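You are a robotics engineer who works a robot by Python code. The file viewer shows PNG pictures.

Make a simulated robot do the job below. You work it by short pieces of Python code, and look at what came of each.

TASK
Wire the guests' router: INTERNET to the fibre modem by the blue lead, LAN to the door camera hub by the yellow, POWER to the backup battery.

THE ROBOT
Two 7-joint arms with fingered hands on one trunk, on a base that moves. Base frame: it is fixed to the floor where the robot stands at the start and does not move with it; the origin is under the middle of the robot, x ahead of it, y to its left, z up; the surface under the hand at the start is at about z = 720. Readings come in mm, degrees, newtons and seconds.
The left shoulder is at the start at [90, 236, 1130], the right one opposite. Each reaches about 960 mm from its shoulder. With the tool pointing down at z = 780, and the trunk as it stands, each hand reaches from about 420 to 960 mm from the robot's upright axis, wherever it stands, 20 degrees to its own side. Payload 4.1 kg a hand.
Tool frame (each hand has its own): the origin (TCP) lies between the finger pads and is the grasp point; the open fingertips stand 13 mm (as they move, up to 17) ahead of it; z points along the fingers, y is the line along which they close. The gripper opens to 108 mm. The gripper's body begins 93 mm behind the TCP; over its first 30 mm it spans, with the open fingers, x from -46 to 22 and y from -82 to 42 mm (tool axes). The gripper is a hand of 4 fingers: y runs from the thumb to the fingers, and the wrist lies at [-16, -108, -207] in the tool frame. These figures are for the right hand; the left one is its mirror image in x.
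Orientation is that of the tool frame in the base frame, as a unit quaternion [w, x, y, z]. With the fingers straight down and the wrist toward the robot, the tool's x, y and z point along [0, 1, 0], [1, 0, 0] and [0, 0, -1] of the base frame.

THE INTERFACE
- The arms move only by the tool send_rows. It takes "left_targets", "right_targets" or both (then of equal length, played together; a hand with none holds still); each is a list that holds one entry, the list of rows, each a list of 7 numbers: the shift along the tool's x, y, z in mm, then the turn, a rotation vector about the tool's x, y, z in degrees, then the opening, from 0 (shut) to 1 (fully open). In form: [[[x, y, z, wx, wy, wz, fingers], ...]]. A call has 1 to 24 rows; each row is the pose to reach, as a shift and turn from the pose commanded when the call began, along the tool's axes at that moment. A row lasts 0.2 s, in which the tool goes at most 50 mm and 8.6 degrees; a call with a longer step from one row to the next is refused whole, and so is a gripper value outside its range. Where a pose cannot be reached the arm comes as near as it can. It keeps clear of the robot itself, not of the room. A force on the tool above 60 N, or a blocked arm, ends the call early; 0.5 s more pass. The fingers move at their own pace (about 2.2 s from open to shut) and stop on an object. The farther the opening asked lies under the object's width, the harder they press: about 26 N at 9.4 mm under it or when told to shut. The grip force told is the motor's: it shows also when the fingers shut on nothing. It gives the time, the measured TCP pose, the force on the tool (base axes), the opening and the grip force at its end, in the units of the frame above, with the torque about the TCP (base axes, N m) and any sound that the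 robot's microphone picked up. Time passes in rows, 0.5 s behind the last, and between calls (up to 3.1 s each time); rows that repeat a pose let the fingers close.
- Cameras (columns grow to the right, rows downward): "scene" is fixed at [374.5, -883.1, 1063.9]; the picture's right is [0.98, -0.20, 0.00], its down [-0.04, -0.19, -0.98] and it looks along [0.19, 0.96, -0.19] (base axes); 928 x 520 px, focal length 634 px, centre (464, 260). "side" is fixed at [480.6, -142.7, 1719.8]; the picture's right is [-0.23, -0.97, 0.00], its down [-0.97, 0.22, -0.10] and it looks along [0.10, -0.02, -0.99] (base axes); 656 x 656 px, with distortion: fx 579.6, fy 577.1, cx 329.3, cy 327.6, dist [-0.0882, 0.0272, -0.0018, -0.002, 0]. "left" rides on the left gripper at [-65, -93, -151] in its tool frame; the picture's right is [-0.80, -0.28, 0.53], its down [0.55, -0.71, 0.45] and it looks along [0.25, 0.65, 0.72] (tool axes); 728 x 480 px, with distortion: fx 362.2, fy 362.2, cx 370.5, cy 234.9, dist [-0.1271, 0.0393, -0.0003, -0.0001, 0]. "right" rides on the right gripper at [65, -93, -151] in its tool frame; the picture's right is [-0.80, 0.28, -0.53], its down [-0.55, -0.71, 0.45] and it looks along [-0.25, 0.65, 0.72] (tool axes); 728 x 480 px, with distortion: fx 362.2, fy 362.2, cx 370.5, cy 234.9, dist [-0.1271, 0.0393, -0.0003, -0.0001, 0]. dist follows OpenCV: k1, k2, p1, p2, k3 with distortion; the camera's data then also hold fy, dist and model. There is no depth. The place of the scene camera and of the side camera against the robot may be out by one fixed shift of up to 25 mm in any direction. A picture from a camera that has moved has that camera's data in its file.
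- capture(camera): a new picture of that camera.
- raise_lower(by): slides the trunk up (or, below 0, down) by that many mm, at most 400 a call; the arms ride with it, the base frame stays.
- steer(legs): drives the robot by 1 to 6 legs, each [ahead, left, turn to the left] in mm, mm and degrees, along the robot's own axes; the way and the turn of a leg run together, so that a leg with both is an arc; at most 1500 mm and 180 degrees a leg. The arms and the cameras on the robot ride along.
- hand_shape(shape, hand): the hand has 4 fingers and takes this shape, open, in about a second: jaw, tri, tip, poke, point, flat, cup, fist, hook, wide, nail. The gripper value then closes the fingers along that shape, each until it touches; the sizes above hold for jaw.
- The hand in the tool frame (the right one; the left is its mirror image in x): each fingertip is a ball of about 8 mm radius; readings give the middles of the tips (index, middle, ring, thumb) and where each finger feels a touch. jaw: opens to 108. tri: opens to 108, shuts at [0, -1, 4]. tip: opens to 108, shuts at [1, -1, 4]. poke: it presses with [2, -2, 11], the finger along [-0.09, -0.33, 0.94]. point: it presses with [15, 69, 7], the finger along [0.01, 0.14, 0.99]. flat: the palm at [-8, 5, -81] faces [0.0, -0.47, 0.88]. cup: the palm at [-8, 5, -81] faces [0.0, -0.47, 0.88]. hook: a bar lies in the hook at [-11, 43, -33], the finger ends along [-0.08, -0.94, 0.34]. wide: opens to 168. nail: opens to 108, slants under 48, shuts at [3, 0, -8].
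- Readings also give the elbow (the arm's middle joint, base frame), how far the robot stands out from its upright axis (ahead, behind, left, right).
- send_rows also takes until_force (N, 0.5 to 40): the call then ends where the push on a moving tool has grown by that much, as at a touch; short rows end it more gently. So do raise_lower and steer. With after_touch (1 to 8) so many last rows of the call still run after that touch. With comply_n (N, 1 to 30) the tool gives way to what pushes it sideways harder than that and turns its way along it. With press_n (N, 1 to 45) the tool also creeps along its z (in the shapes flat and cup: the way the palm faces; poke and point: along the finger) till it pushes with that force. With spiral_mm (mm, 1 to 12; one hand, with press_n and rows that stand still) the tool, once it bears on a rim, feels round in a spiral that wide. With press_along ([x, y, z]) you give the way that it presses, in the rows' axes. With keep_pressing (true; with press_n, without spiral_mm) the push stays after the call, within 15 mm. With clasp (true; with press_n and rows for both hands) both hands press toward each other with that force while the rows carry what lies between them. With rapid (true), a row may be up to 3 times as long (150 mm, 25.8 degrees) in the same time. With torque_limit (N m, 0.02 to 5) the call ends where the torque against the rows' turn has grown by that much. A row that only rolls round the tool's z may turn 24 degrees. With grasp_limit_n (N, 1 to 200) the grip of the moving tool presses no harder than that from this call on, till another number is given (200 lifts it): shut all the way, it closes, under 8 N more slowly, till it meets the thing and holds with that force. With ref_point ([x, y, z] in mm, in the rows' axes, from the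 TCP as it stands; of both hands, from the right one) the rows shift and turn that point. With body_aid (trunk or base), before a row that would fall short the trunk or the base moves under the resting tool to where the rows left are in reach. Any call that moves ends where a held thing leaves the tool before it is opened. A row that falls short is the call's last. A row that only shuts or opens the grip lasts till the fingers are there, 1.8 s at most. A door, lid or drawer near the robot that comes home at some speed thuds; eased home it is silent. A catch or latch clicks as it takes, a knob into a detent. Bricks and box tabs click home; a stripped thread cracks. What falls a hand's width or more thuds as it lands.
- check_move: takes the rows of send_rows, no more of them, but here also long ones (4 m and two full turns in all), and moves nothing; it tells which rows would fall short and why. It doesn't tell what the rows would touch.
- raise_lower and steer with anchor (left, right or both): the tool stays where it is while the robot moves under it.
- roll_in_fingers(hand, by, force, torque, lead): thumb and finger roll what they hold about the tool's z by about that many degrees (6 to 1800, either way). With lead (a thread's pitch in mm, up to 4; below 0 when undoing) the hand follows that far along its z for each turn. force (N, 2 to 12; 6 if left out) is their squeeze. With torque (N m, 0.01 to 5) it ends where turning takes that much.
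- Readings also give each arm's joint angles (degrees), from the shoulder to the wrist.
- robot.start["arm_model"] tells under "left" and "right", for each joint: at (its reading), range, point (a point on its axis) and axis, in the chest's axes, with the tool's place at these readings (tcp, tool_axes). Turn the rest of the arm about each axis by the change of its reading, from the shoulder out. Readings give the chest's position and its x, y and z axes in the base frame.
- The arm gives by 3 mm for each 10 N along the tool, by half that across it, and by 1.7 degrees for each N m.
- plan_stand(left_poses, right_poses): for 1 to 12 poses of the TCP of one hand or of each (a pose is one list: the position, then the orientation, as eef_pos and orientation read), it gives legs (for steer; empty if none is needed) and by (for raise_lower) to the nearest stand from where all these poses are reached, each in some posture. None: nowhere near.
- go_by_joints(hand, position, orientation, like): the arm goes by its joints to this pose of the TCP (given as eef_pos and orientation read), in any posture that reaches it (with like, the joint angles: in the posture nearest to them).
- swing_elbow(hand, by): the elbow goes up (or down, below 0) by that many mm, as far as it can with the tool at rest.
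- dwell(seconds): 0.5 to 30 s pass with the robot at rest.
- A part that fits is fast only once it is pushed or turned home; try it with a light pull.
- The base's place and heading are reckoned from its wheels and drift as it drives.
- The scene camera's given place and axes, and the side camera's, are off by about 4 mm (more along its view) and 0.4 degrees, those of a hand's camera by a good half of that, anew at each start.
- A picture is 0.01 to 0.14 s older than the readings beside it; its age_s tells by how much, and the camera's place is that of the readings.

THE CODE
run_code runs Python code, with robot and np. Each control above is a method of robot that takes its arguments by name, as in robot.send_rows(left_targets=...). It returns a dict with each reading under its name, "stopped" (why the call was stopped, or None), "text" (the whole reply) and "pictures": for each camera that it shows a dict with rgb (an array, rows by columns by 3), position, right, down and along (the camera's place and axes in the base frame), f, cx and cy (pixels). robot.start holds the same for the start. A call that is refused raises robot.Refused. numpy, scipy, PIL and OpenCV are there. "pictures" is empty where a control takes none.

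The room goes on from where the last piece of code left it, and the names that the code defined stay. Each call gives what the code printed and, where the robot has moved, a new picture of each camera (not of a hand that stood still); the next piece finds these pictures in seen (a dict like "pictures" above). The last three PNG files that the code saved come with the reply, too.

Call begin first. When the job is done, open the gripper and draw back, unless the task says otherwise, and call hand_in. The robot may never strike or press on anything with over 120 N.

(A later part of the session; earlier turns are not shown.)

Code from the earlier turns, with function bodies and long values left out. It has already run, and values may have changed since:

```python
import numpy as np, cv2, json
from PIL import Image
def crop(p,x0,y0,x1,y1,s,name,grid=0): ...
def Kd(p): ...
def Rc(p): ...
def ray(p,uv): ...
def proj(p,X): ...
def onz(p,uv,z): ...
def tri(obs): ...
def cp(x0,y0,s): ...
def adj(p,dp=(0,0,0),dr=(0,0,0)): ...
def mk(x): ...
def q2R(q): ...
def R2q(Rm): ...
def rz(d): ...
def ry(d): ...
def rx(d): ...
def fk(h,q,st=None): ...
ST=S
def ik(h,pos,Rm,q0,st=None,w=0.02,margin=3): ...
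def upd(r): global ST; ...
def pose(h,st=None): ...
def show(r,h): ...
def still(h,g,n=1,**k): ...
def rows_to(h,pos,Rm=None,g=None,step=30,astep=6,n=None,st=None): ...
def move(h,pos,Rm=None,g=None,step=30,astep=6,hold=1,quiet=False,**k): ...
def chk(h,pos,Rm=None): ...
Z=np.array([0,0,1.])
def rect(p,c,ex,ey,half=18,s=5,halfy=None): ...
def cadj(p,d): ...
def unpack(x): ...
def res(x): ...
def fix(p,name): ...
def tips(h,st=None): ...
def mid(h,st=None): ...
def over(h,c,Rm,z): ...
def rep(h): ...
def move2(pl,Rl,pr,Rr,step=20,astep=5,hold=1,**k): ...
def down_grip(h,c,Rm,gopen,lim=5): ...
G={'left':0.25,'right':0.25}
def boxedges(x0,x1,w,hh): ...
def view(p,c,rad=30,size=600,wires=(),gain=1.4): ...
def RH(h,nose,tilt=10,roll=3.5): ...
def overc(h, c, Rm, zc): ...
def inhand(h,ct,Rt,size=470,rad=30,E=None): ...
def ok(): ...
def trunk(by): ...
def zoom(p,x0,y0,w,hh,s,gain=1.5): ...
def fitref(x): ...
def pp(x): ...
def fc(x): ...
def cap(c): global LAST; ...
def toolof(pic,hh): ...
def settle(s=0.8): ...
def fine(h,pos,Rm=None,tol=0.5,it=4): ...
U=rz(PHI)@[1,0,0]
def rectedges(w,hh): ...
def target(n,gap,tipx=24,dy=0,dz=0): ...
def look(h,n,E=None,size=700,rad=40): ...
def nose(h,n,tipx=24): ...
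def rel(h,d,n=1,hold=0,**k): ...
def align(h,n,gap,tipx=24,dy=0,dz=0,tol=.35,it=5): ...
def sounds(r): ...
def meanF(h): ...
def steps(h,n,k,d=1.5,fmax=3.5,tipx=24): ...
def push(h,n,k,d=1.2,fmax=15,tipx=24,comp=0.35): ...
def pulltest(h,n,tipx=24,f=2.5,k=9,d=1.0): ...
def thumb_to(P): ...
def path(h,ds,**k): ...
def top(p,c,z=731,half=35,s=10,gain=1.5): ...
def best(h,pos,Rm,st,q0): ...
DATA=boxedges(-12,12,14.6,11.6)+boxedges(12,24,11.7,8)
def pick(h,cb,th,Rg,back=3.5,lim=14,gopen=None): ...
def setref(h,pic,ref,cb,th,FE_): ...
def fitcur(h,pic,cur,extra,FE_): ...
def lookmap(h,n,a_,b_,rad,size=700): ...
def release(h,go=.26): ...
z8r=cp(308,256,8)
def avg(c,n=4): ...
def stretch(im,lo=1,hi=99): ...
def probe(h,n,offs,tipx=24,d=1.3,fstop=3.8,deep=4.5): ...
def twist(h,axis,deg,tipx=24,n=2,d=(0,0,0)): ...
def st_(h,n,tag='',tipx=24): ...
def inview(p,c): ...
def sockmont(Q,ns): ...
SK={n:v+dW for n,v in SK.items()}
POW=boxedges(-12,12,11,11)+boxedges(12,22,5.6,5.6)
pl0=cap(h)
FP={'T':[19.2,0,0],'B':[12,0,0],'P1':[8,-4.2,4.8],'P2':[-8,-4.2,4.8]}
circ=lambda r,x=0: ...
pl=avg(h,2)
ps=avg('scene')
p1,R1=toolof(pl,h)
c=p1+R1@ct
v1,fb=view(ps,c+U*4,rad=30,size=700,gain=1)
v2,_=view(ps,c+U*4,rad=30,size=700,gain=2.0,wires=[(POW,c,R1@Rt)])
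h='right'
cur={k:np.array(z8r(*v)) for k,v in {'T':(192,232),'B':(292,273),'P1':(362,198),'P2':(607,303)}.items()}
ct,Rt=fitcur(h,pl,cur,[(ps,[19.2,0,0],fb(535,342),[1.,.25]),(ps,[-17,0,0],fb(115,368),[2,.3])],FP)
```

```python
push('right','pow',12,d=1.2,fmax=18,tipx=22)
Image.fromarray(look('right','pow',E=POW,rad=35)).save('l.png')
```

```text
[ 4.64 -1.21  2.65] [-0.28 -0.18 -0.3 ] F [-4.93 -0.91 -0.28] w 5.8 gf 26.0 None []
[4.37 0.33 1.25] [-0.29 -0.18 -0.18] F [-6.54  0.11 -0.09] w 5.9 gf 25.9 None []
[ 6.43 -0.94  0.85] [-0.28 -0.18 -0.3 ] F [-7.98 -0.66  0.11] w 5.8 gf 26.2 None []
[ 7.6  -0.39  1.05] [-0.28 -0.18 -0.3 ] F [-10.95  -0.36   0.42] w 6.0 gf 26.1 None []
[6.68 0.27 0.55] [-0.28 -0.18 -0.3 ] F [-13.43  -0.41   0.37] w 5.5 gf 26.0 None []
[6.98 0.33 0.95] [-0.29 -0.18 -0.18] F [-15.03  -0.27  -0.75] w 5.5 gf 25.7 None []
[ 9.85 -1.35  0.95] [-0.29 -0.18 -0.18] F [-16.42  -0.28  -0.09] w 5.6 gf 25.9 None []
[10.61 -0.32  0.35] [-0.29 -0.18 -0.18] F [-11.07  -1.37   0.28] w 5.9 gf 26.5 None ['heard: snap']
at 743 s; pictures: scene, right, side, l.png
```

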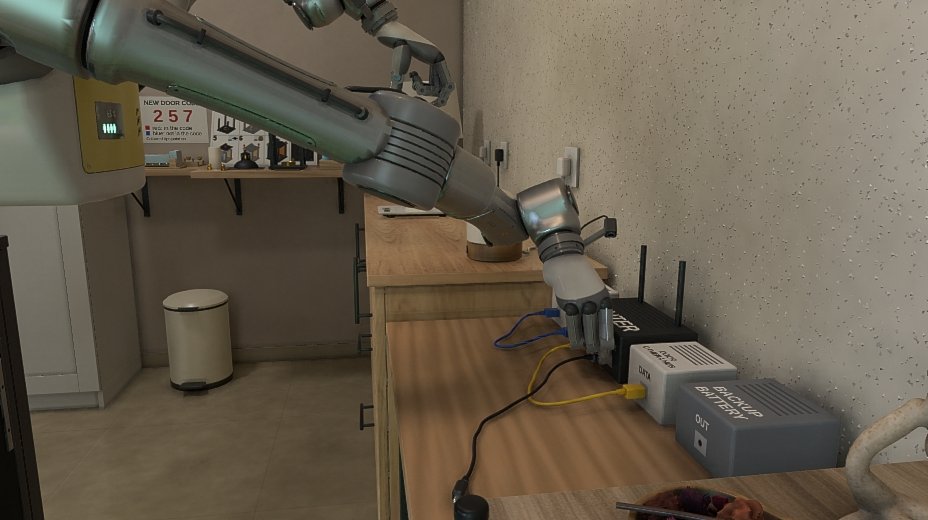

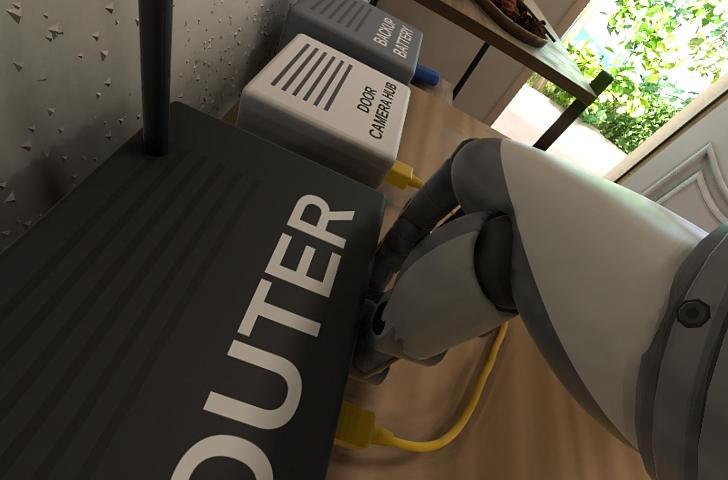

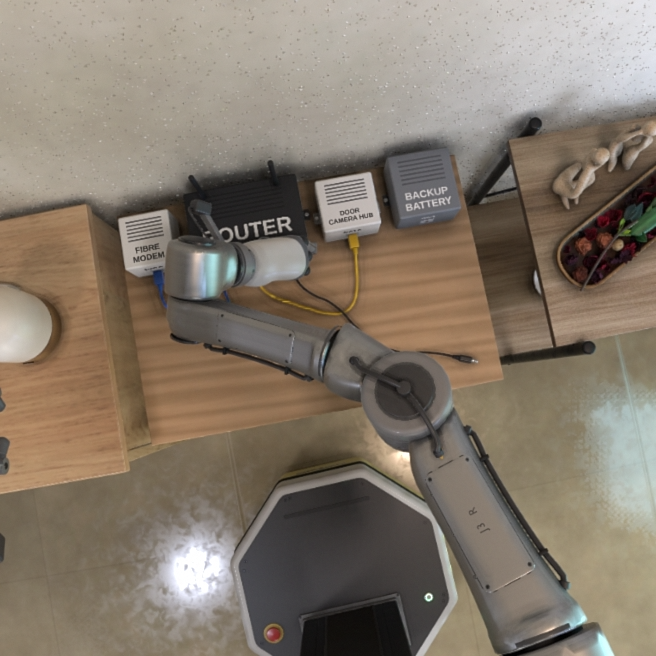

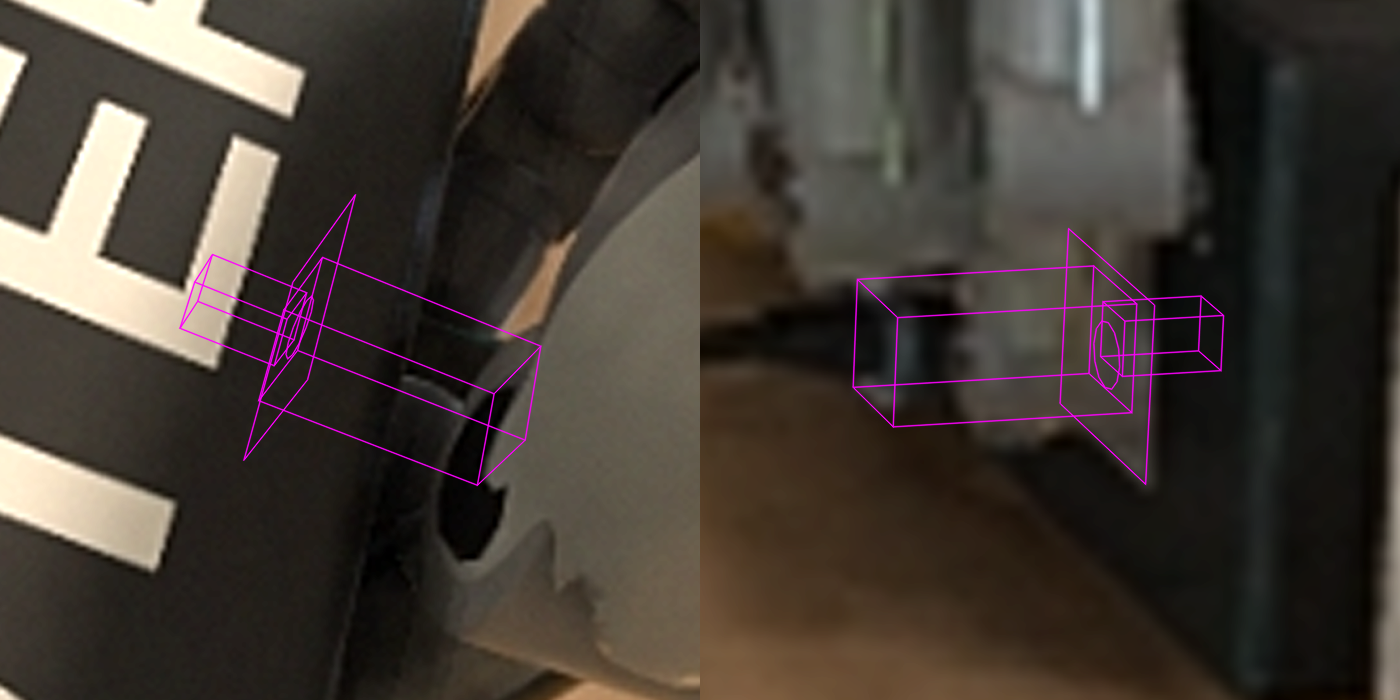

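```python
push('right','pow',2,d=0.8,fmax=14,tipx=22)
print(pulltest('right','pow',tipx=22,f=2.0,d=.8,k=12))
```

```text
[10.61 -0.52  0.25] [-0.29 -0.18 -0.18] F [-12.51   0.21   0.16] w 5.9 gf 26.0 None []
[11.01 -0.4  -0.15] [-0.29 -0.18 -0.18] F [-17.06  -1.49  -1.18] w 6.2 gf 25.6 None []
[11.55 -1.38 -0.15] F [-13.2    0.65   0.2 ] gf 26.4 None []
[11.56 -1.48 -0.15] F [-12.96   0.59  -0.32] gf 25.9 None []
[11.46 -1.48 -0.05] F [-9.28  0.97 -1.96] gf 25.8 None []
[11.15 -1.59 -0.1 ] F [-5.06  1.53 -0.24] gf 26.2 None []
[11.11 -0.69  0.3 ] F [-2.67  2.1  -0.55] gf 25.5 None []
[11.1  -0.54  0.2 ] F [-2.43 -0.2   0.  ] gf 26.0 None []
[11.03 -0.85 -0.65] F [ 0.37 -1.48 -0.04] gf 11.5 None []
[10.86 -1.61 -0.45] F [ 1.17 -0.85 -0.26] gf 15.1 None []
[10.03 -0.94 -0.45] F [ 4.69  0.28 -1.22] gf 25.9 None []
True
at 764 s; pictures: scene, side
```

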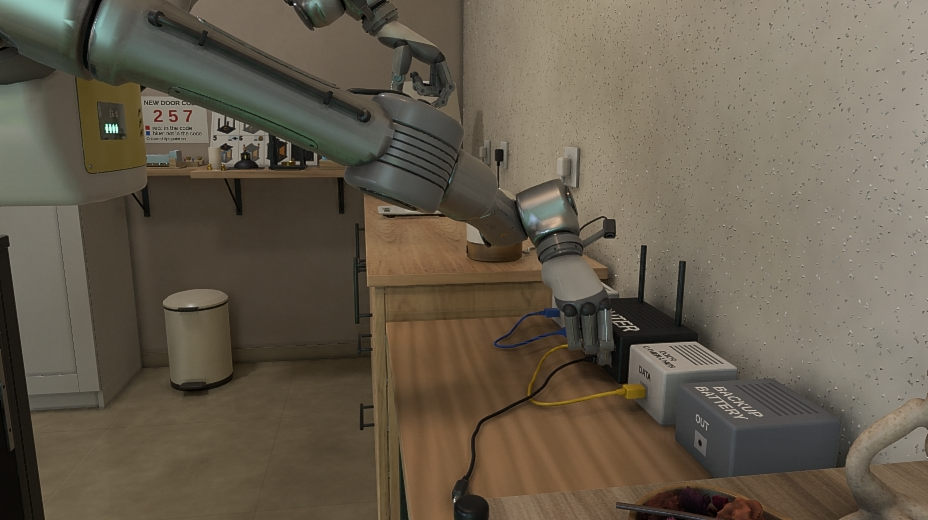

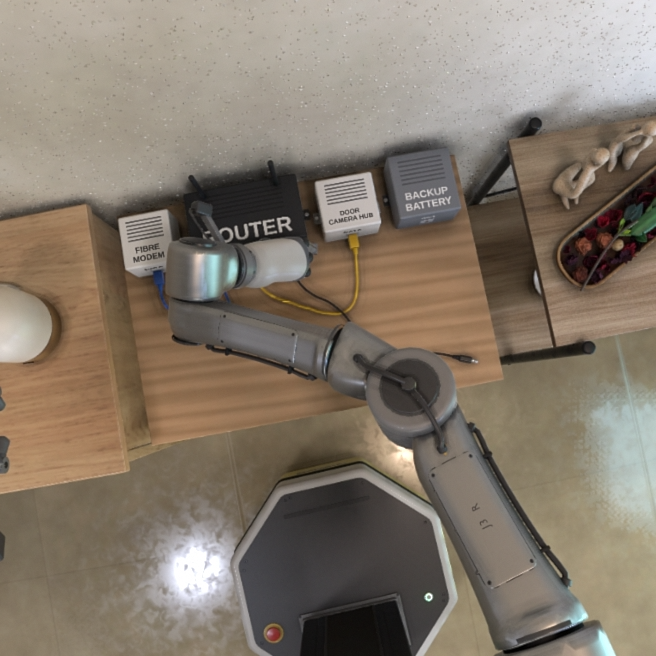

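```python
push('right','pow',4,d=1.0,fmax=4,tipx=22)
F=meanF('right'); rel('right',U*F[0]*.28,n=2); settle(); print(meanF('right'))
h='right'
G[h]=.17; r=still(h,.17,5); rep(h); print(tips(h), meanF(h))
Image.fromarray(look('right','pow',E=POW,rad=45)).save('l.png')
```

```text
[10.24 -1.03 -0.55] [-0.29 -0.18 -0.18] F [-0.21 -0.21 -0.18] w 7.0 gf 11.6 None []
[11.14 -1.19 -0.45] [-0.29 -0.18 -0.18] F [-3.55 -0.57 -0.12] w 6.0 gf 25.9 None []
[10.77 -1.67 -0.35] [-0.18 -0.18 -0.06] F [-3.74  1.62 -0.06] w 6.2 gf 26.2 None []
[10.86 -1.31 -0.5 ] [-0.28 -0.06 -0.19] F [-4.88 -0.58  0.15] w 6.2 gf 26.0 None []
[-2.51 -0.87 -0.07]
t 775.7 stop None pos [712.6, -131.3, 737.6] F [0.4, 0.0, -1.0] M [-0.02, 0.0, -0.01] w 20.0 gf 0.0
   tips [1.7, 17.1, -7.1] [0.9, -17.2, -8.6] touch None []
[[ 710.65 -147.84  745.86]
 [ 695.83 -122.07  786.42]
 [ 678.   -114.74  791.38]
 [ 714.53 -113.72  745.22]] [-0.59 -0.36  0.2 ]
at 776 s; pictures: scene, right, side, l.png
```

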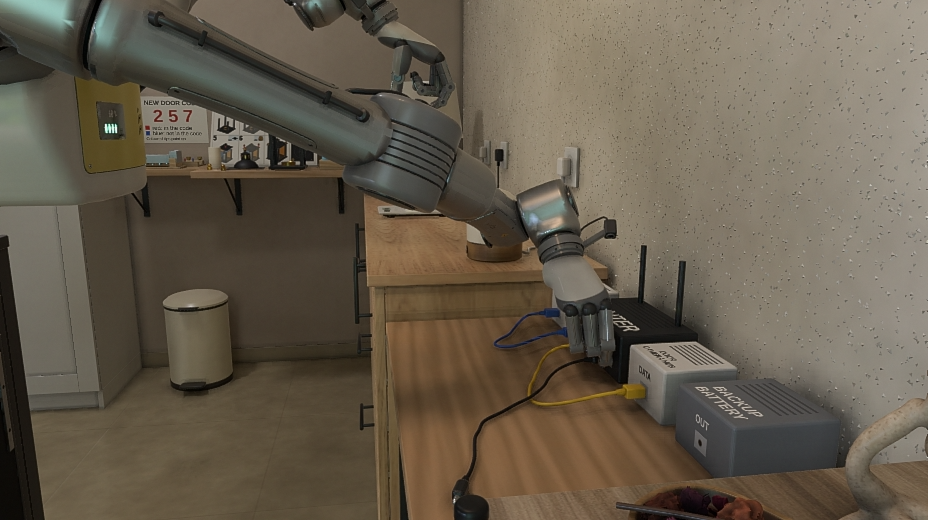

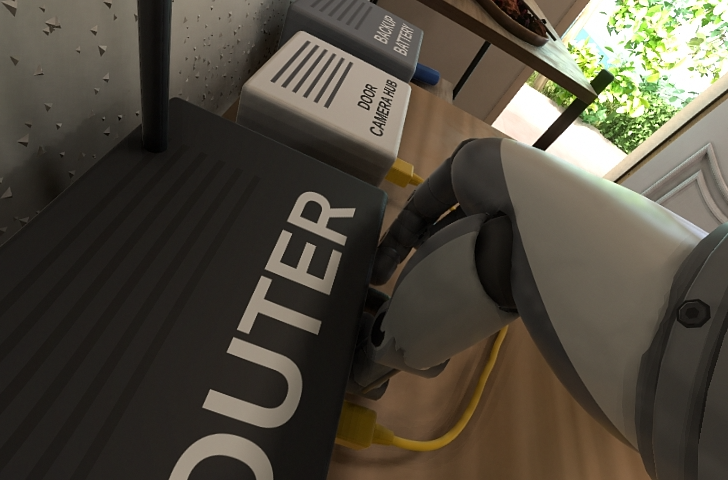

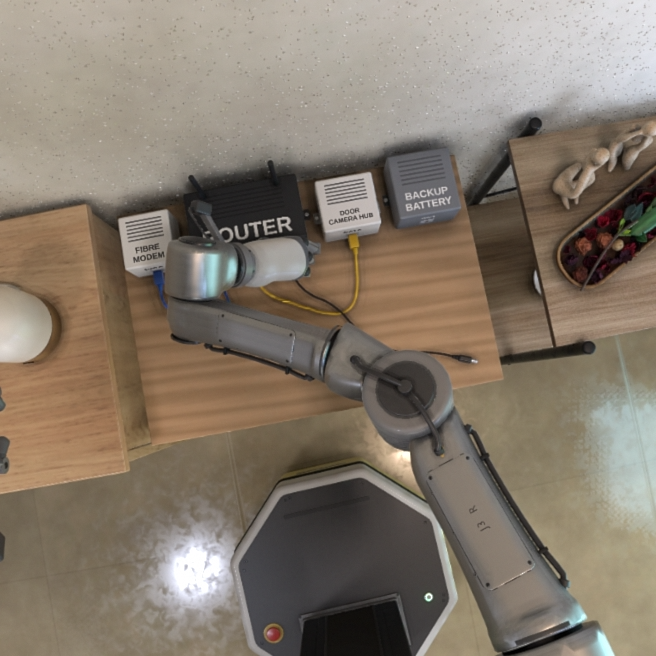

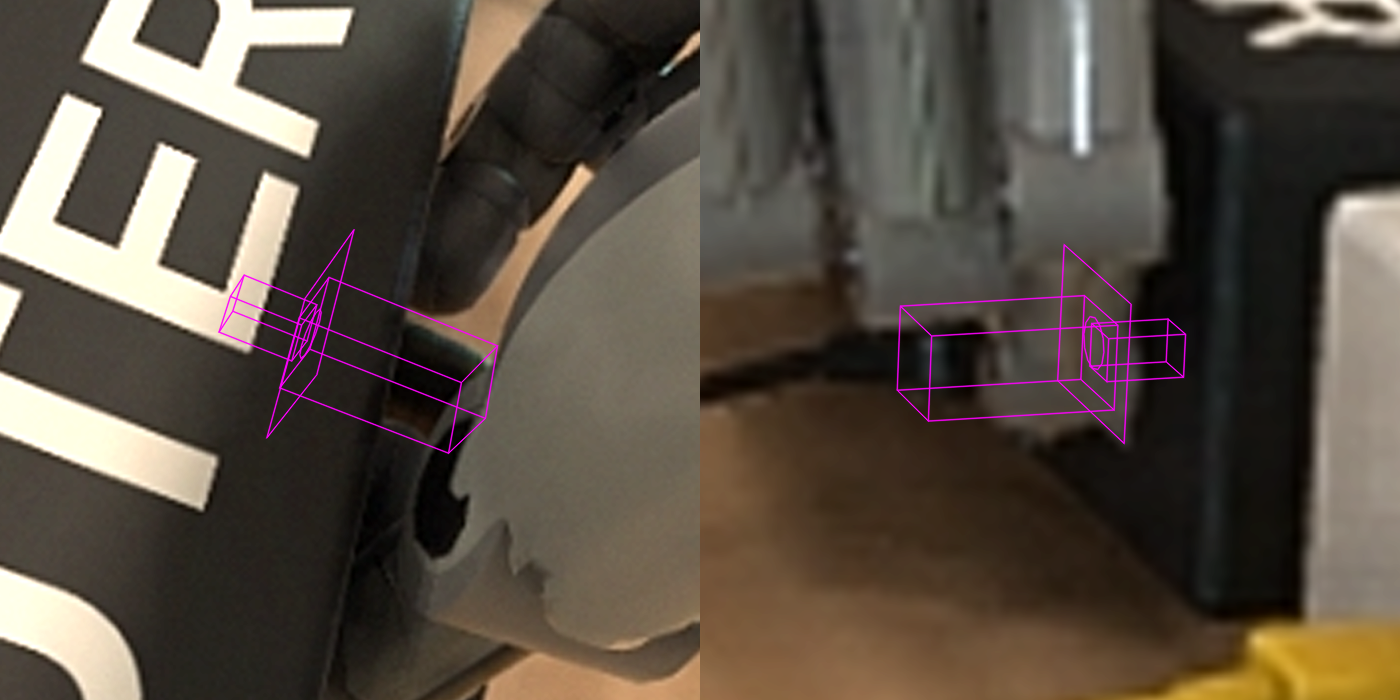

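```python
rel(h,-U*6+Z*25,n=5); rep(h); ok()
rel(h,-U*25+Z*35,n=4); ok(); rep(h)
print(chk(h,[620,-200,840],RH('right',45)))
move(h,[620,-200,840],RH('right',45)); ok(); settle(1)
a=avg('right',3); b=avg('scene',4)
rows=[]
for n in ['inet','lan','pow','hub']:
    E=POW if n=='pow' else DATA
    rows.append(np.vstack([view(p,SK[n]-U*10,rad=30,size=350,gain=1.8)[0] for p in (a,b)]))
Image.fromarray(np.hstack(rows)).save('l.png')
```

```text
t 777.1 stop None pos [707.1, -132.1, 763.5] F [-1.0, 1.0, -0.3] M [0.03, 0.03, 0.02] w 20.0 gf 0.1
   tips [1.7, 17.1, -7.1] [0.9, -17.2, -8.6] touch None []
t 778.3 stop None pos [682.1, -132.8, 797.9] F [0.0, -0.6, 0.3] M [0.03, 0.03, -0.02] w 19.9 gf 0.1
   tips [1.7, 17.1, -7.1] [0.9, -17.2, -8.6] touch None []
every row is in reach
right fingertips at the last pose, as now bent (base frame): [[633.0, -210.0, 849.0], [603.0, -206.0, 889.0], [586.0, -217.0, 894.0], [607.0, -186.0, 848.0]]
t 780.7 stop None pos [619.6, -198.4, 841.3] F [-0.1, -0.4, -0.6] M [0.02, 0.02, 0.0] w 19.9 gf 0.0
   err [ 0.4 -1.6 -1.3] [-0.05 -0.41  0.04]
at 782 s; pictures: scene, right, side, l.png
```

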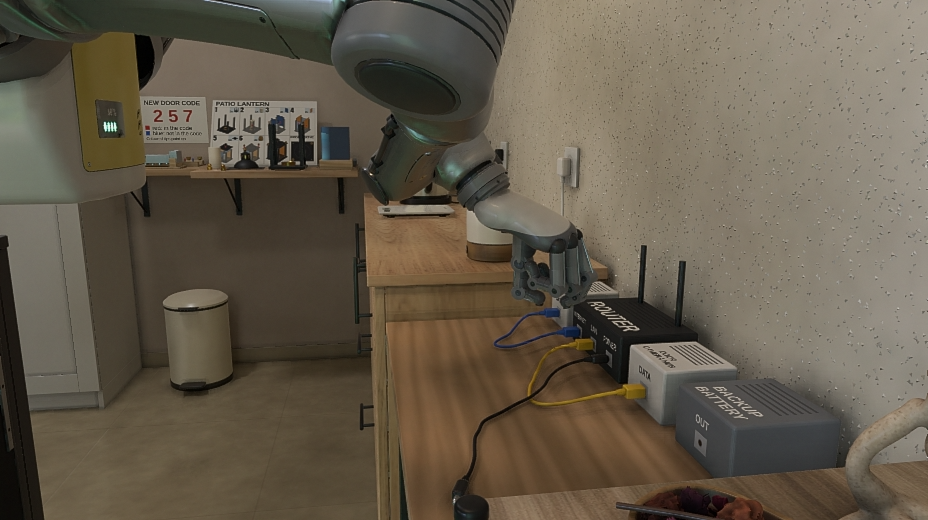

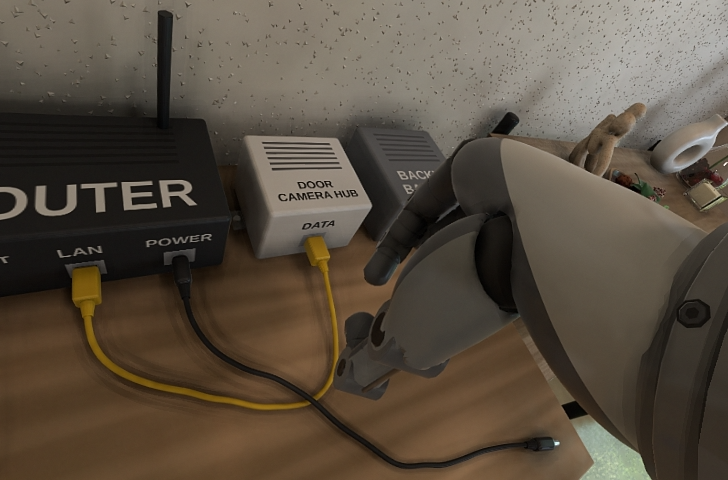

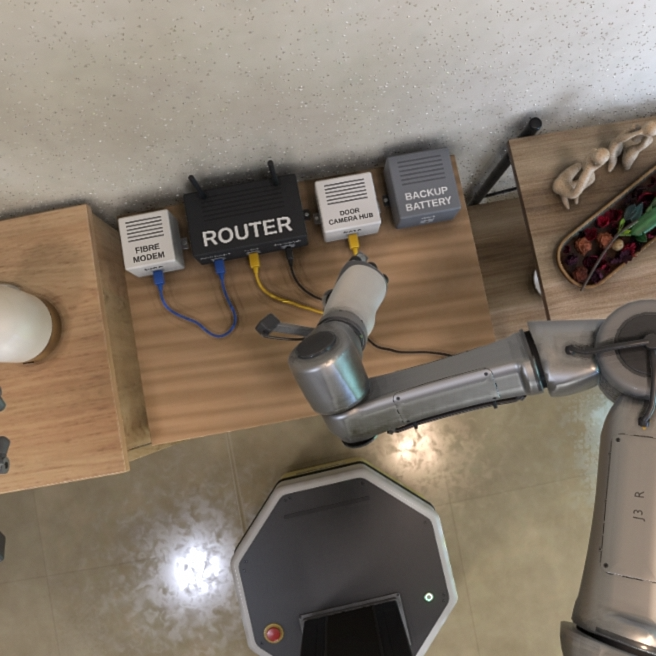

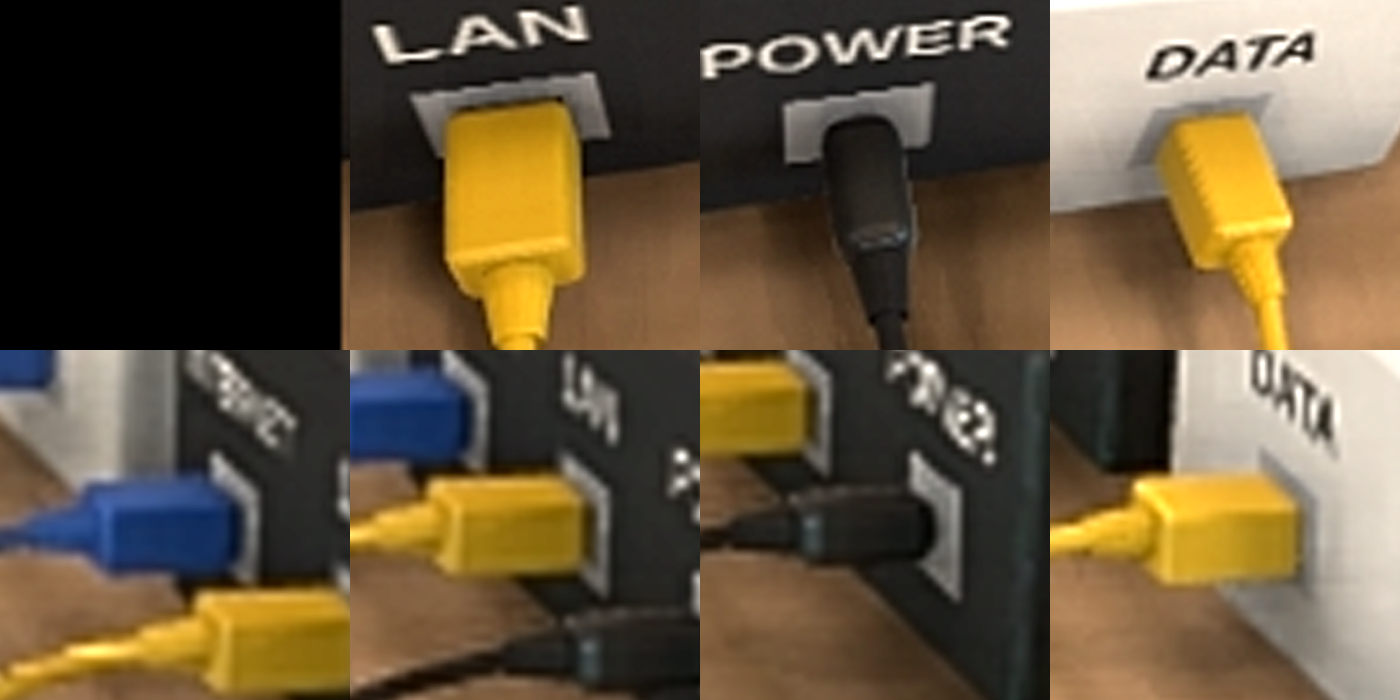

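```python
print({k:(np.round(v,1) if not isinstance(v,(str,dict,type(None))) else None) for k,v in ST.items() if k not in ('pictures','text')})
move(h,[600,-220,930],RH('right',55,5,2),quiet=True); ok()
print(chk(h,[500,-478,1080],RH('right',90,0,0)))
move(h,[500,-478,1080],RH('right',90,0,0)); ok()
print(ST['text'])
```

```text
{'stopped': None, 'clock': np.float64(781.7), 'left_eef_pos': array([ 518.8,  209.1, 1079.5]), 'left_orientation': array([ 0. ,  0.7,  0.7, -0. ]), 'left_force': array([ 0.2,  0.8, -1. ]), 'left_mean force': array([-0. , -0.1,  0. ]), 'left_moment': array([ 0., -0.,  0.]), 'left_width': np.float64(25.3), 'left_finger_force': np.float64(0.1), 'left_shape': None, 'left_fingertips': array([[ -1.8,  21.5,  -7.5],
       [  8.9,  -3.6, -50.8],
       [ 27.8,  -7.2, -59.4],
       [ -0.1, -20.7,  -8.9]]), 'left_joint angles': array([ 144.4,   88.5, -144.7,  143.8,   63.3,  -49. ,   84.2]), 'left_elbow': array([ 184.9,  469.5, 1398.9]), 'right_eef_pos': array([ 619.4, -198.7,  841.3]), 'right_orientation': array([-0. ,  0.9,  0.4,  0.1]), 'right_force': array([-0.2, -0.7, -0.4]), 'right_mean force': array([-0.2,  0.2,  0.1]), 'right_moment': array([-0., -0.,  0.]), 'right_width': np.float64(19.9), 'right_finger_force': np.float64(0.0), 'right_shape': None, 'right_fingertips': array([[  1.7,  17.1,  -7.1],
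       [ -9.1,  -3.9, -51.5],
       [-26.6,  -8.3, -59.9],
       [  0.9, -17.2,  -8.6]]), 'right_joint angles': array([ 72.5,  44. , -91.7, 119.5,  38.1, -98.1, 144.1]), 'right_elbow': array([ 429.9, -479.1, 1114.5]), 'trunk travel left (down, up)': array([-666.,  274.]), 'robot x, y, heading': array([ -0.4, -77.9,  -0.3]), 'stands out': array([665., 289., 622., 479.]), 'chest position': array([   3.4,  -70.5, 1160.5]), 'chest axes': array([[ 1., -0., -0.],
       [ 0.,  1., -0.],
       [ 0.,  0.,  1.]])}
every row is in reach
right fingertips at the last pose, as now bent (base frame): [[517.0, -477.0, 1087.0], [496.0, -487.0, 1131.0], [492.0, -505.0, 1140.0], [482.0, -478.0, 1089.0]]
t 786.7 stop None pos [501.1, -477.9, 1080.5] F [0.6, 0.0, 0.9] M [0.01, 0.01, 0.0] w 19.9 gf 0.0
   err [-1.1 -0.1 -0.5] [ 0.16 -0.16 -0.08]
clock: 786.7
left_eef_pos: [518.8, 208.6, 1079.0]
left_orientation: [-0.001, 0.72, 0.694, -0.002]
left_force: [0.3, 0.3, -0.1]
left_moment: [0.0, 0.0, 0.02]
left_width: 25.3
left_finger_force: 0.1
left_shape: nail
left_fingertips: [[-1.8, 21.5, -7.5], [8.9, -3.6, -50.8], [27.8, -7.2, -59.4], [-0.1, -20.7, -8.9]]
left_joint angles: [144.1, 88.3, -144.8, 143.6, 63.0, -48.8, 84.3]
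left_elbow: [188.3, 466.9, 1398.9]
right_eef_pos: [501.1, -477.9, 1080.5]
right_orientation: [0.0, 0.707, 0.708, -0.002]
right_force: [0.6, 0.0, 0.9]
right_moment: [0.01, 0.01, 0.0]
right_width: 19.9
right_finger_force: 0.0
right_shape: nail
right_fingertips: [[1.7, 17.1, -7.1], [-9.1, -3.9, -51.5], [-26.6, -8.3, -59.9], [0.9, -17.2, -8.6]]
right_joint angles: [82.5, 111.0, -76.8, 139.8, 75.9, -57.2, 56.8]
right_elbow: [94.9, -667.8, 1296.6]
right joints allow a turn about the tool's z of: [110.0, -220.0]
trunk travel left (down, up): [-666.0, 274.0]
robot x, y, heading: [-0.4, -77.9, -0.3]
stands out: [581.0, 289.0, 620.0, 682.0]
chest position: [2.5, -72.5, 1161.8]
chest axes: [[1.0, -0.0029, -0.0026], [0.0029, 1.0, 0.0004], [0.0026, -0.0004, 1.0]]
at 787 s; pictures: scene, right, side
```

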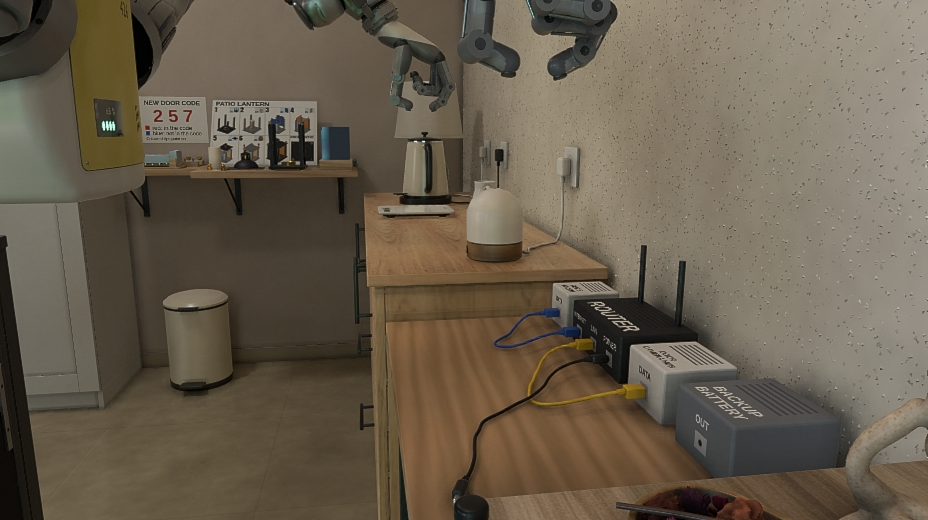

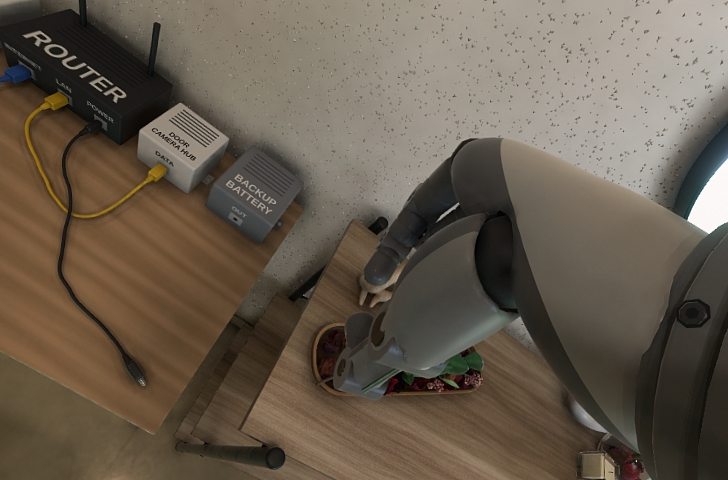

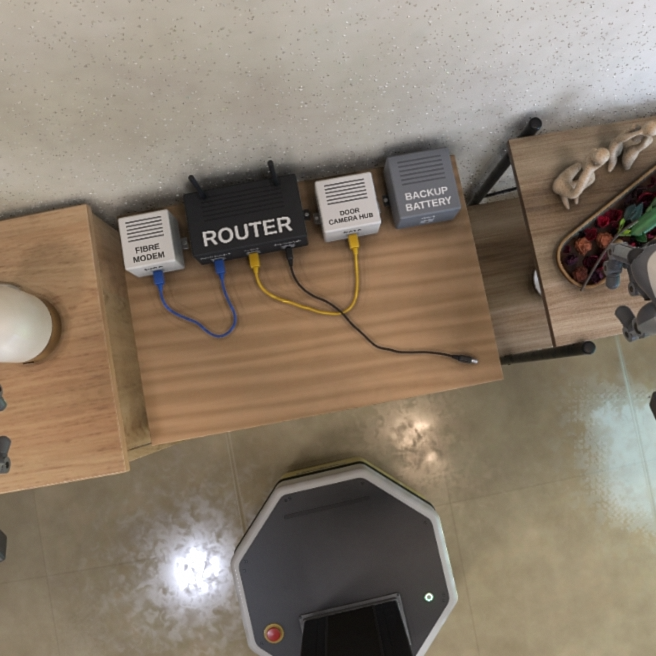

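```python
a=avg('right',3); s_=avg('side',3); b=avg('scene',3)
c=[465,-385]
Image.fromarray(np.hstack([top(p,c,z=725,half=40,s=6)[0] for p in (a,s_)])).save('l.png')
move(h,[500,-450,1150],RH('right',90,0,0)); ok()
r=upd(robot.steer(legs=[[0,-300,0]])); print(r['stopped'],r['robot x, y, heading'],r['left_eef_pos'],r['right_eef_pos'],sounds(r))
```

```text
t 787.8 stop None pos [500.0, -451.9, 1147.9] F [-0.1, -0.2, -0.1] M [0.02, -0.01, 0.03] w 19.9 gf 0.0
   err [0.  1.9 2.1] [ 0.16 -0.16 -0.08]
None [-2.1, -368.5, -0.3] [517.5, -94.1, 1079.9] [499.3, -755.4, 1148.6] []
at 790 s; pictures: scene, right, left, side, l.png
```

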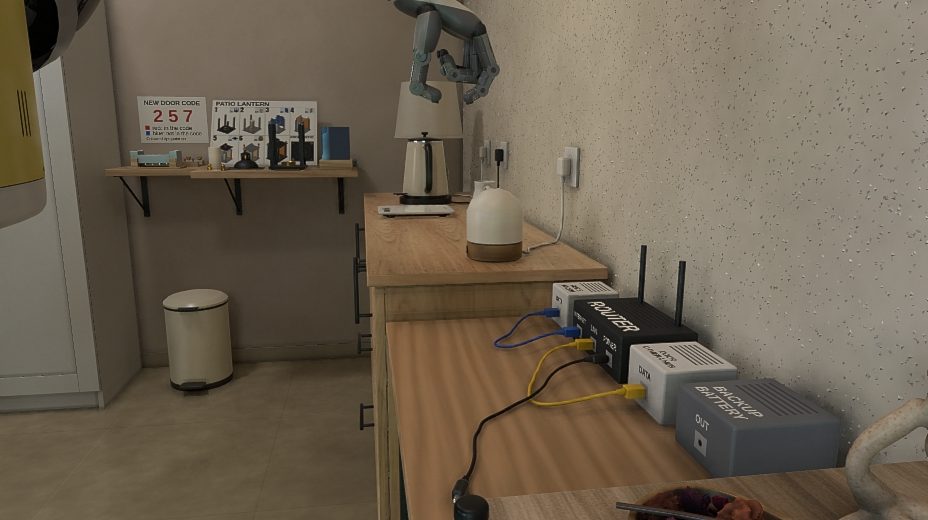

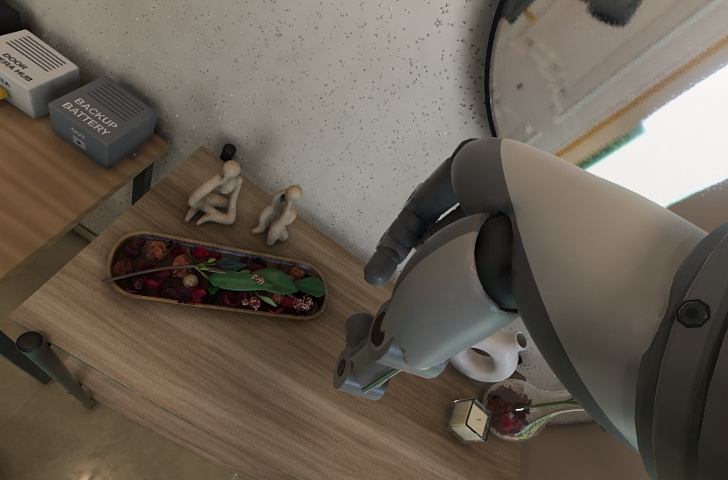

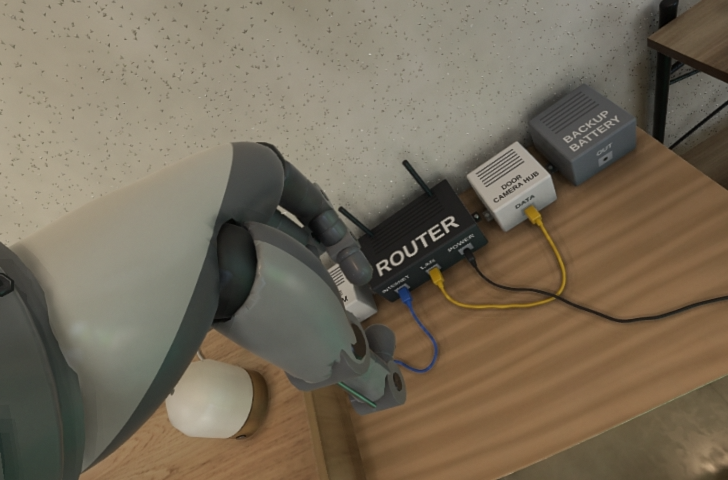

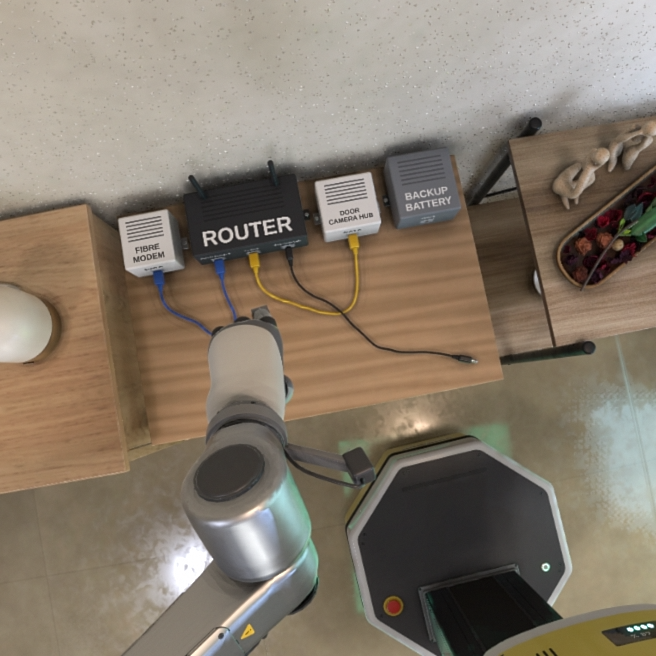

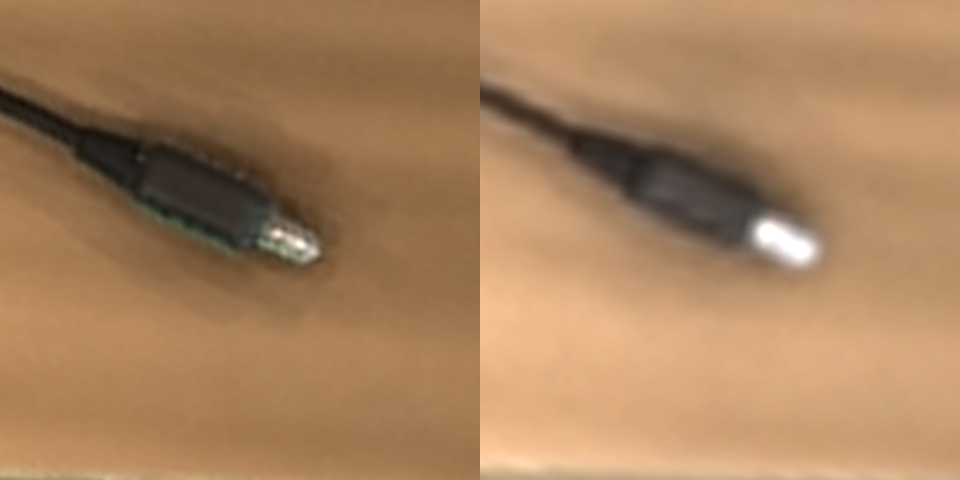

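```python
upd(robot.dwell(seconds=1.5)); print(ST['robot x, y, heading'],ST['left_eef_pos'],ST['chest position'],ST['left_elbow'],ST['left_joint angles'])
h='left'
for pos,th in [([560,-330,880],-92),([471,-378,800],-112),([471,-378,725],-112),([690,-372,737],-2.4)]:
    print(pos,th,chk(h,pos,RH(h,th)))
```

```text
[-2.1, -368.5, -0.3] [517.3, -92.1, 1079.2] [1.8, -373.5, 1160.6] [186.8, 167.2, 1399.3] [144.1, 88.3, -144.8, 143.6, 63.0, -48.8, 84.3]
[560, -330, 880] -92 every row is in reach
left fingertips at the last pose, as now bent (base frame): [[583.0, -332.0, 888.0], [556.0, -313.0, 928.0], [553.0, -294.0, 933.0], [541.0, -329.0, 887.0]]
[471, -378, 800] -112 left hand would fall short: row 1, 2, 3 (row 1: joint 3, 4 at its end (1 is at the shoulder); short by 39.0 mm and 3.0 degrees; another posture of the arm reaches the last pose; with body_aid the robot looks for a place from which the rows are in reach)
left fingertips at the last pose, as now bent (base frame): [[492.0, -387.0, 807.0], [474.0, -360.0, 847.0], [478.0, -341.0, 853.0], [454.0, -369.0, 806.0]]
[471, -378, 725] -112 left hand would fall short: row 1, 2, 3 (row 1: joint 3, 4 at its end (1 is at the shoulder); short by 39.0 mm and 2.0 degrees; another posture of the arm reaches the last pose; with body_aid the robot looks for a place from which the rows are in reach)
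left fingertips at the last pose, as now bent (base frame): [[493.0, -387.0, 732.0], [474.0, -360.0, 772.0], [478.0, -341.0, 778.0], [454.0, -369.0, 731.0]]
[690, -372, 737] -2.4 every row is in reach
left fingertips at the last pose, as now bent (base frame): [[694.0, -352.0, 745.0], [675.0, -379.0, 785.0], [655.0, -381.0, 790.0], [690.0, -394.0, 744.0]]
at 791 s; pictures: scene, side
```

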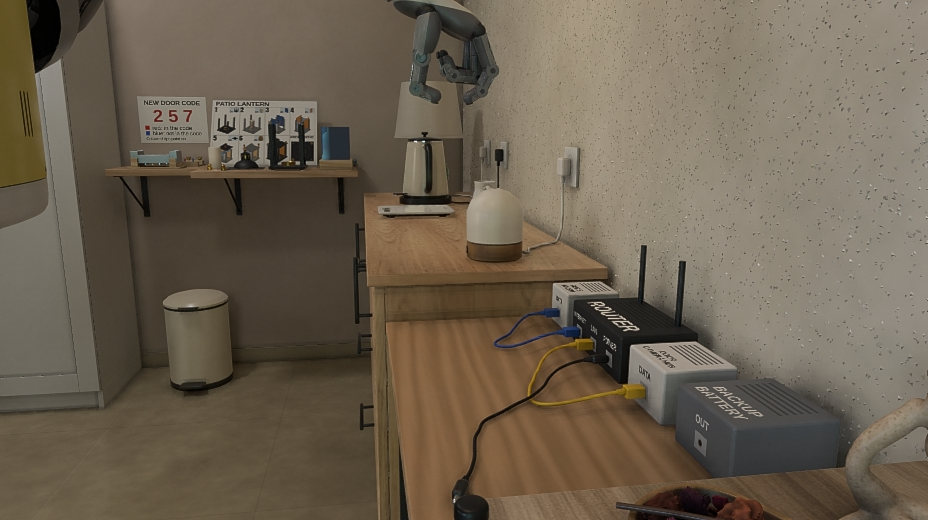

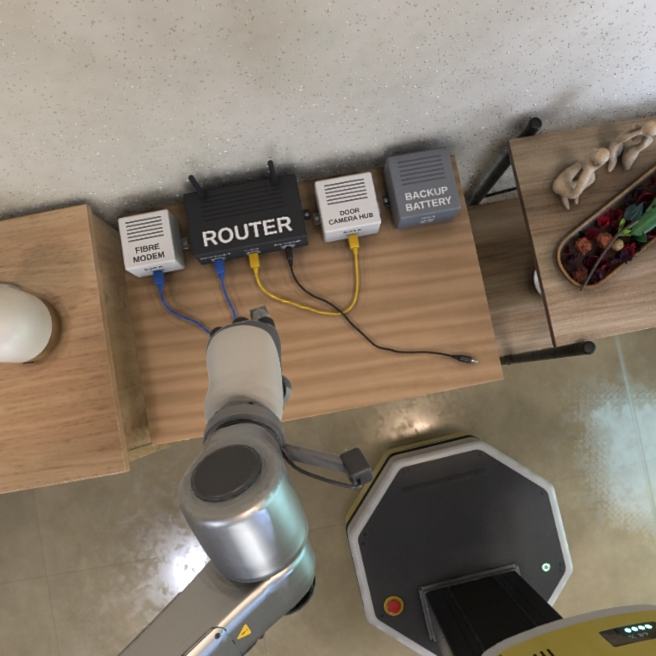

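```python
move(h,[580,-300,900],RH(h,-85)); ok()
print(ST['left_elbow'],ST['left_joint angles'])
for pos,th in [([471,-378,800],-112),([471,-378,725],-112),([690,-372,737],-2.4)]:
    print(pos,th,chk(h,pos,RH(h,th)))
    print(best(h,np.array(pos,float),RH(h,th),ST,ST['left_joint angles']))
```

```text
t 794.0 stop None pos [582.6, -301.5, 899.7] F [-0.2, -0.2, -0.8] M [0.01, 0.0, -0.03] w 25.3 gf 0.0
   err [-2.6  1.5  0.3] [-0.19  0.06  0.2 ]
[422.0, 34.5, 1266.4] [97.3, 51.3, -117.2, 130.6, 28.4, -63.2, 133.5]
[471, -378, 800] -112 every row is in reach
left fingertips at the last pose, as now bent (base frame): [[490.0, -386.0, 808.0], [471.0, -359.0, 848.0], [475.0, -340.0, 853.0], [452.0, -369.0, 807.0]]
(array([  89.,   39., -126.,  129.,    3.,  -58.,  134.]), 14.7, 0.0)
[471, -378, 725] -112 every row is in reach
left fingertips at the last pose, as now bent (base frame): [[490.0, -387.0, 733.0], [471.0, -359.0, 773.0], [475.0, -340.0, 778.0], [452.0, -369.0, 732.0]]
(array([  76.,   36., -124.,  120.,   -3.,  -57.,  130.]), 23.1, 0.0)
[690, -372, 737] -2.4 every row is in reach
left fingertips at the last pose, as now bent (base frame): [[692.0, -351.0, 746.0], [672.0, -377.0, 785.0], [653.0, -380.0, 791.0], [688.0, -393.0, 745.0]]
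(array([  72.,    2.,  -88.,   54.,   54., -103.,  161.]), 11.4, 0.0)
at 794 s; pictures: scene, left, side
```

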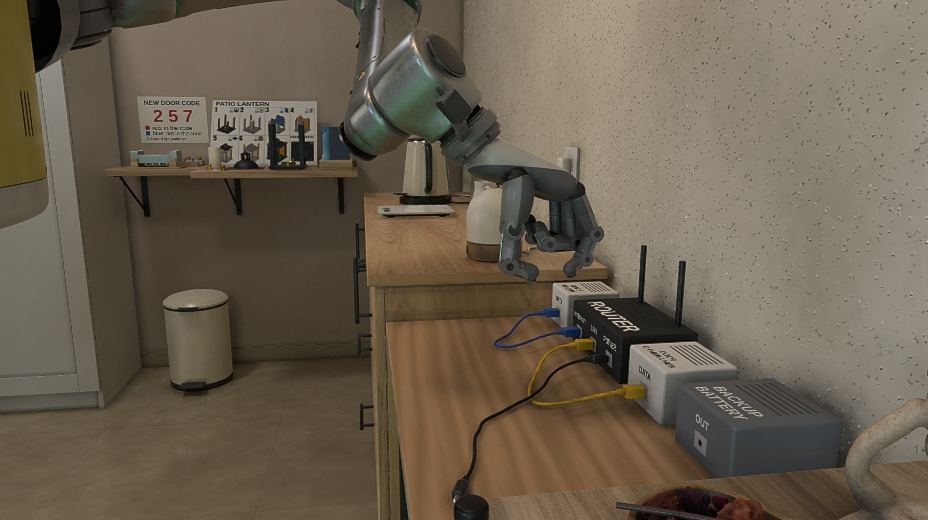

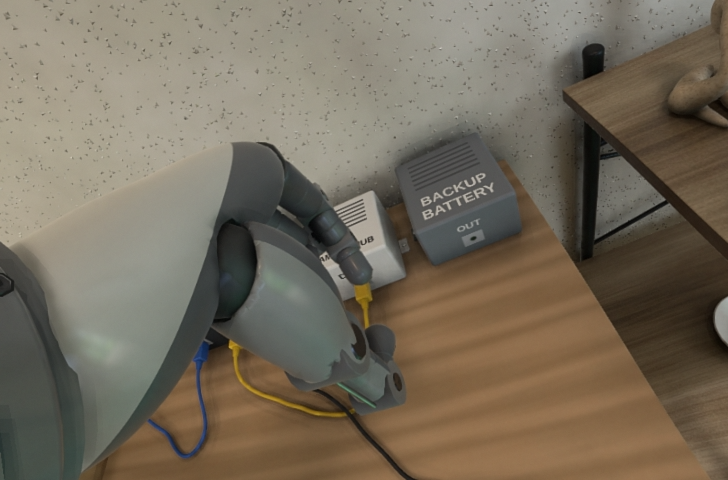

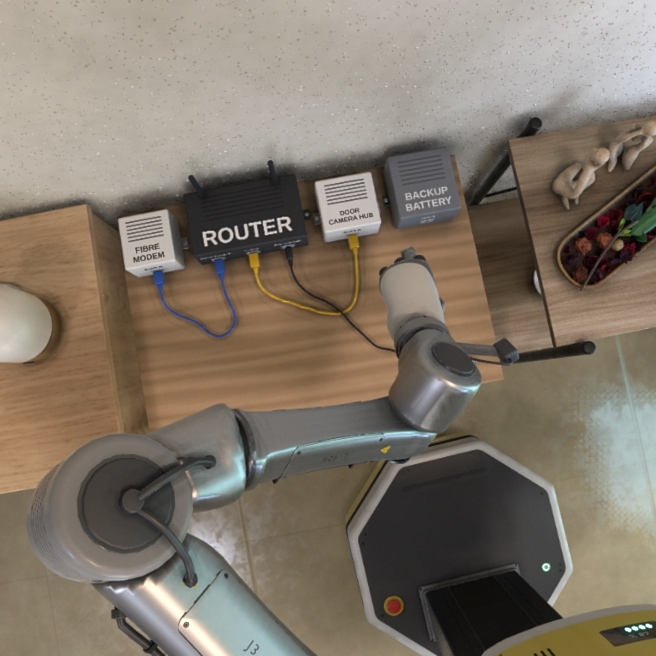

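```python
Q={}
for nm,pos,th in [('a',[640,-320,810],-85),('b',[660,-345,800],-45),('c',[660,-360,790],-10)]:
    print(chk(h,pos,RH(h,th)).split('\n')[0] if isinstance(chk(h,pos,RH(h,th)),str) else '')
    move(h,pos,RH(h,th)); ok(); settle(1.2); print(ST['left_elbow'],ST['left_joint angles'])
    Q[nm]=avg('left',3)
Q['s']=avg('scene',3)
Image.fromarray(sockmont(Q,['bat','hub'])).resize((1440,720),Image.BICUBIC).save('l.png')
```

```text
every row is in reach
t 795.6 stop None pos [639.7, -320.7, 810.4] F [0.4, 0.4, 0.8] M [-0.01, -0.01, -0.07] w 25.3 gf 0.1
   err [ 0.3  0.7 -0.4] [ 0.07  0.12 -0.2 ]
[448.8, -2.6, 1197.8] [88.3, 42.2, -118.0, 112.7, 23.2, -56.4, 134.2]
every row is in reach
t 799.2 stop None pos [661.3, -344.5, 800.0] F [-0.4, -0.1, 0.7] M [0.05, 0.01, -0.02] w 25.3 gf 0.1
   err [-1.3 -0.5  0. ] [-0.22 -0.17 -0.07]
[474.4, -100.3, 1166.2] [87.5, 26.6, -109.1, 101.7, 49.9, -84.0, 154.8]
every row is in reach
t 802.1 stop None pos [659.5, -359.6, 788.5] F [0.2, 0.0, 0.1] M [0.0, 0.03, -0.01] w 25.3 gf 0.0
   err [ 0.5 -0.4  1.5] [0.21 0.28 0.1 ]
[469.8, -173.3, 1124.5] [84.2, 14.8, -100.0, 83.1, 68.9, -100.4, 172.1]
at 803 s; pictures: scene, left, side, l.png
```

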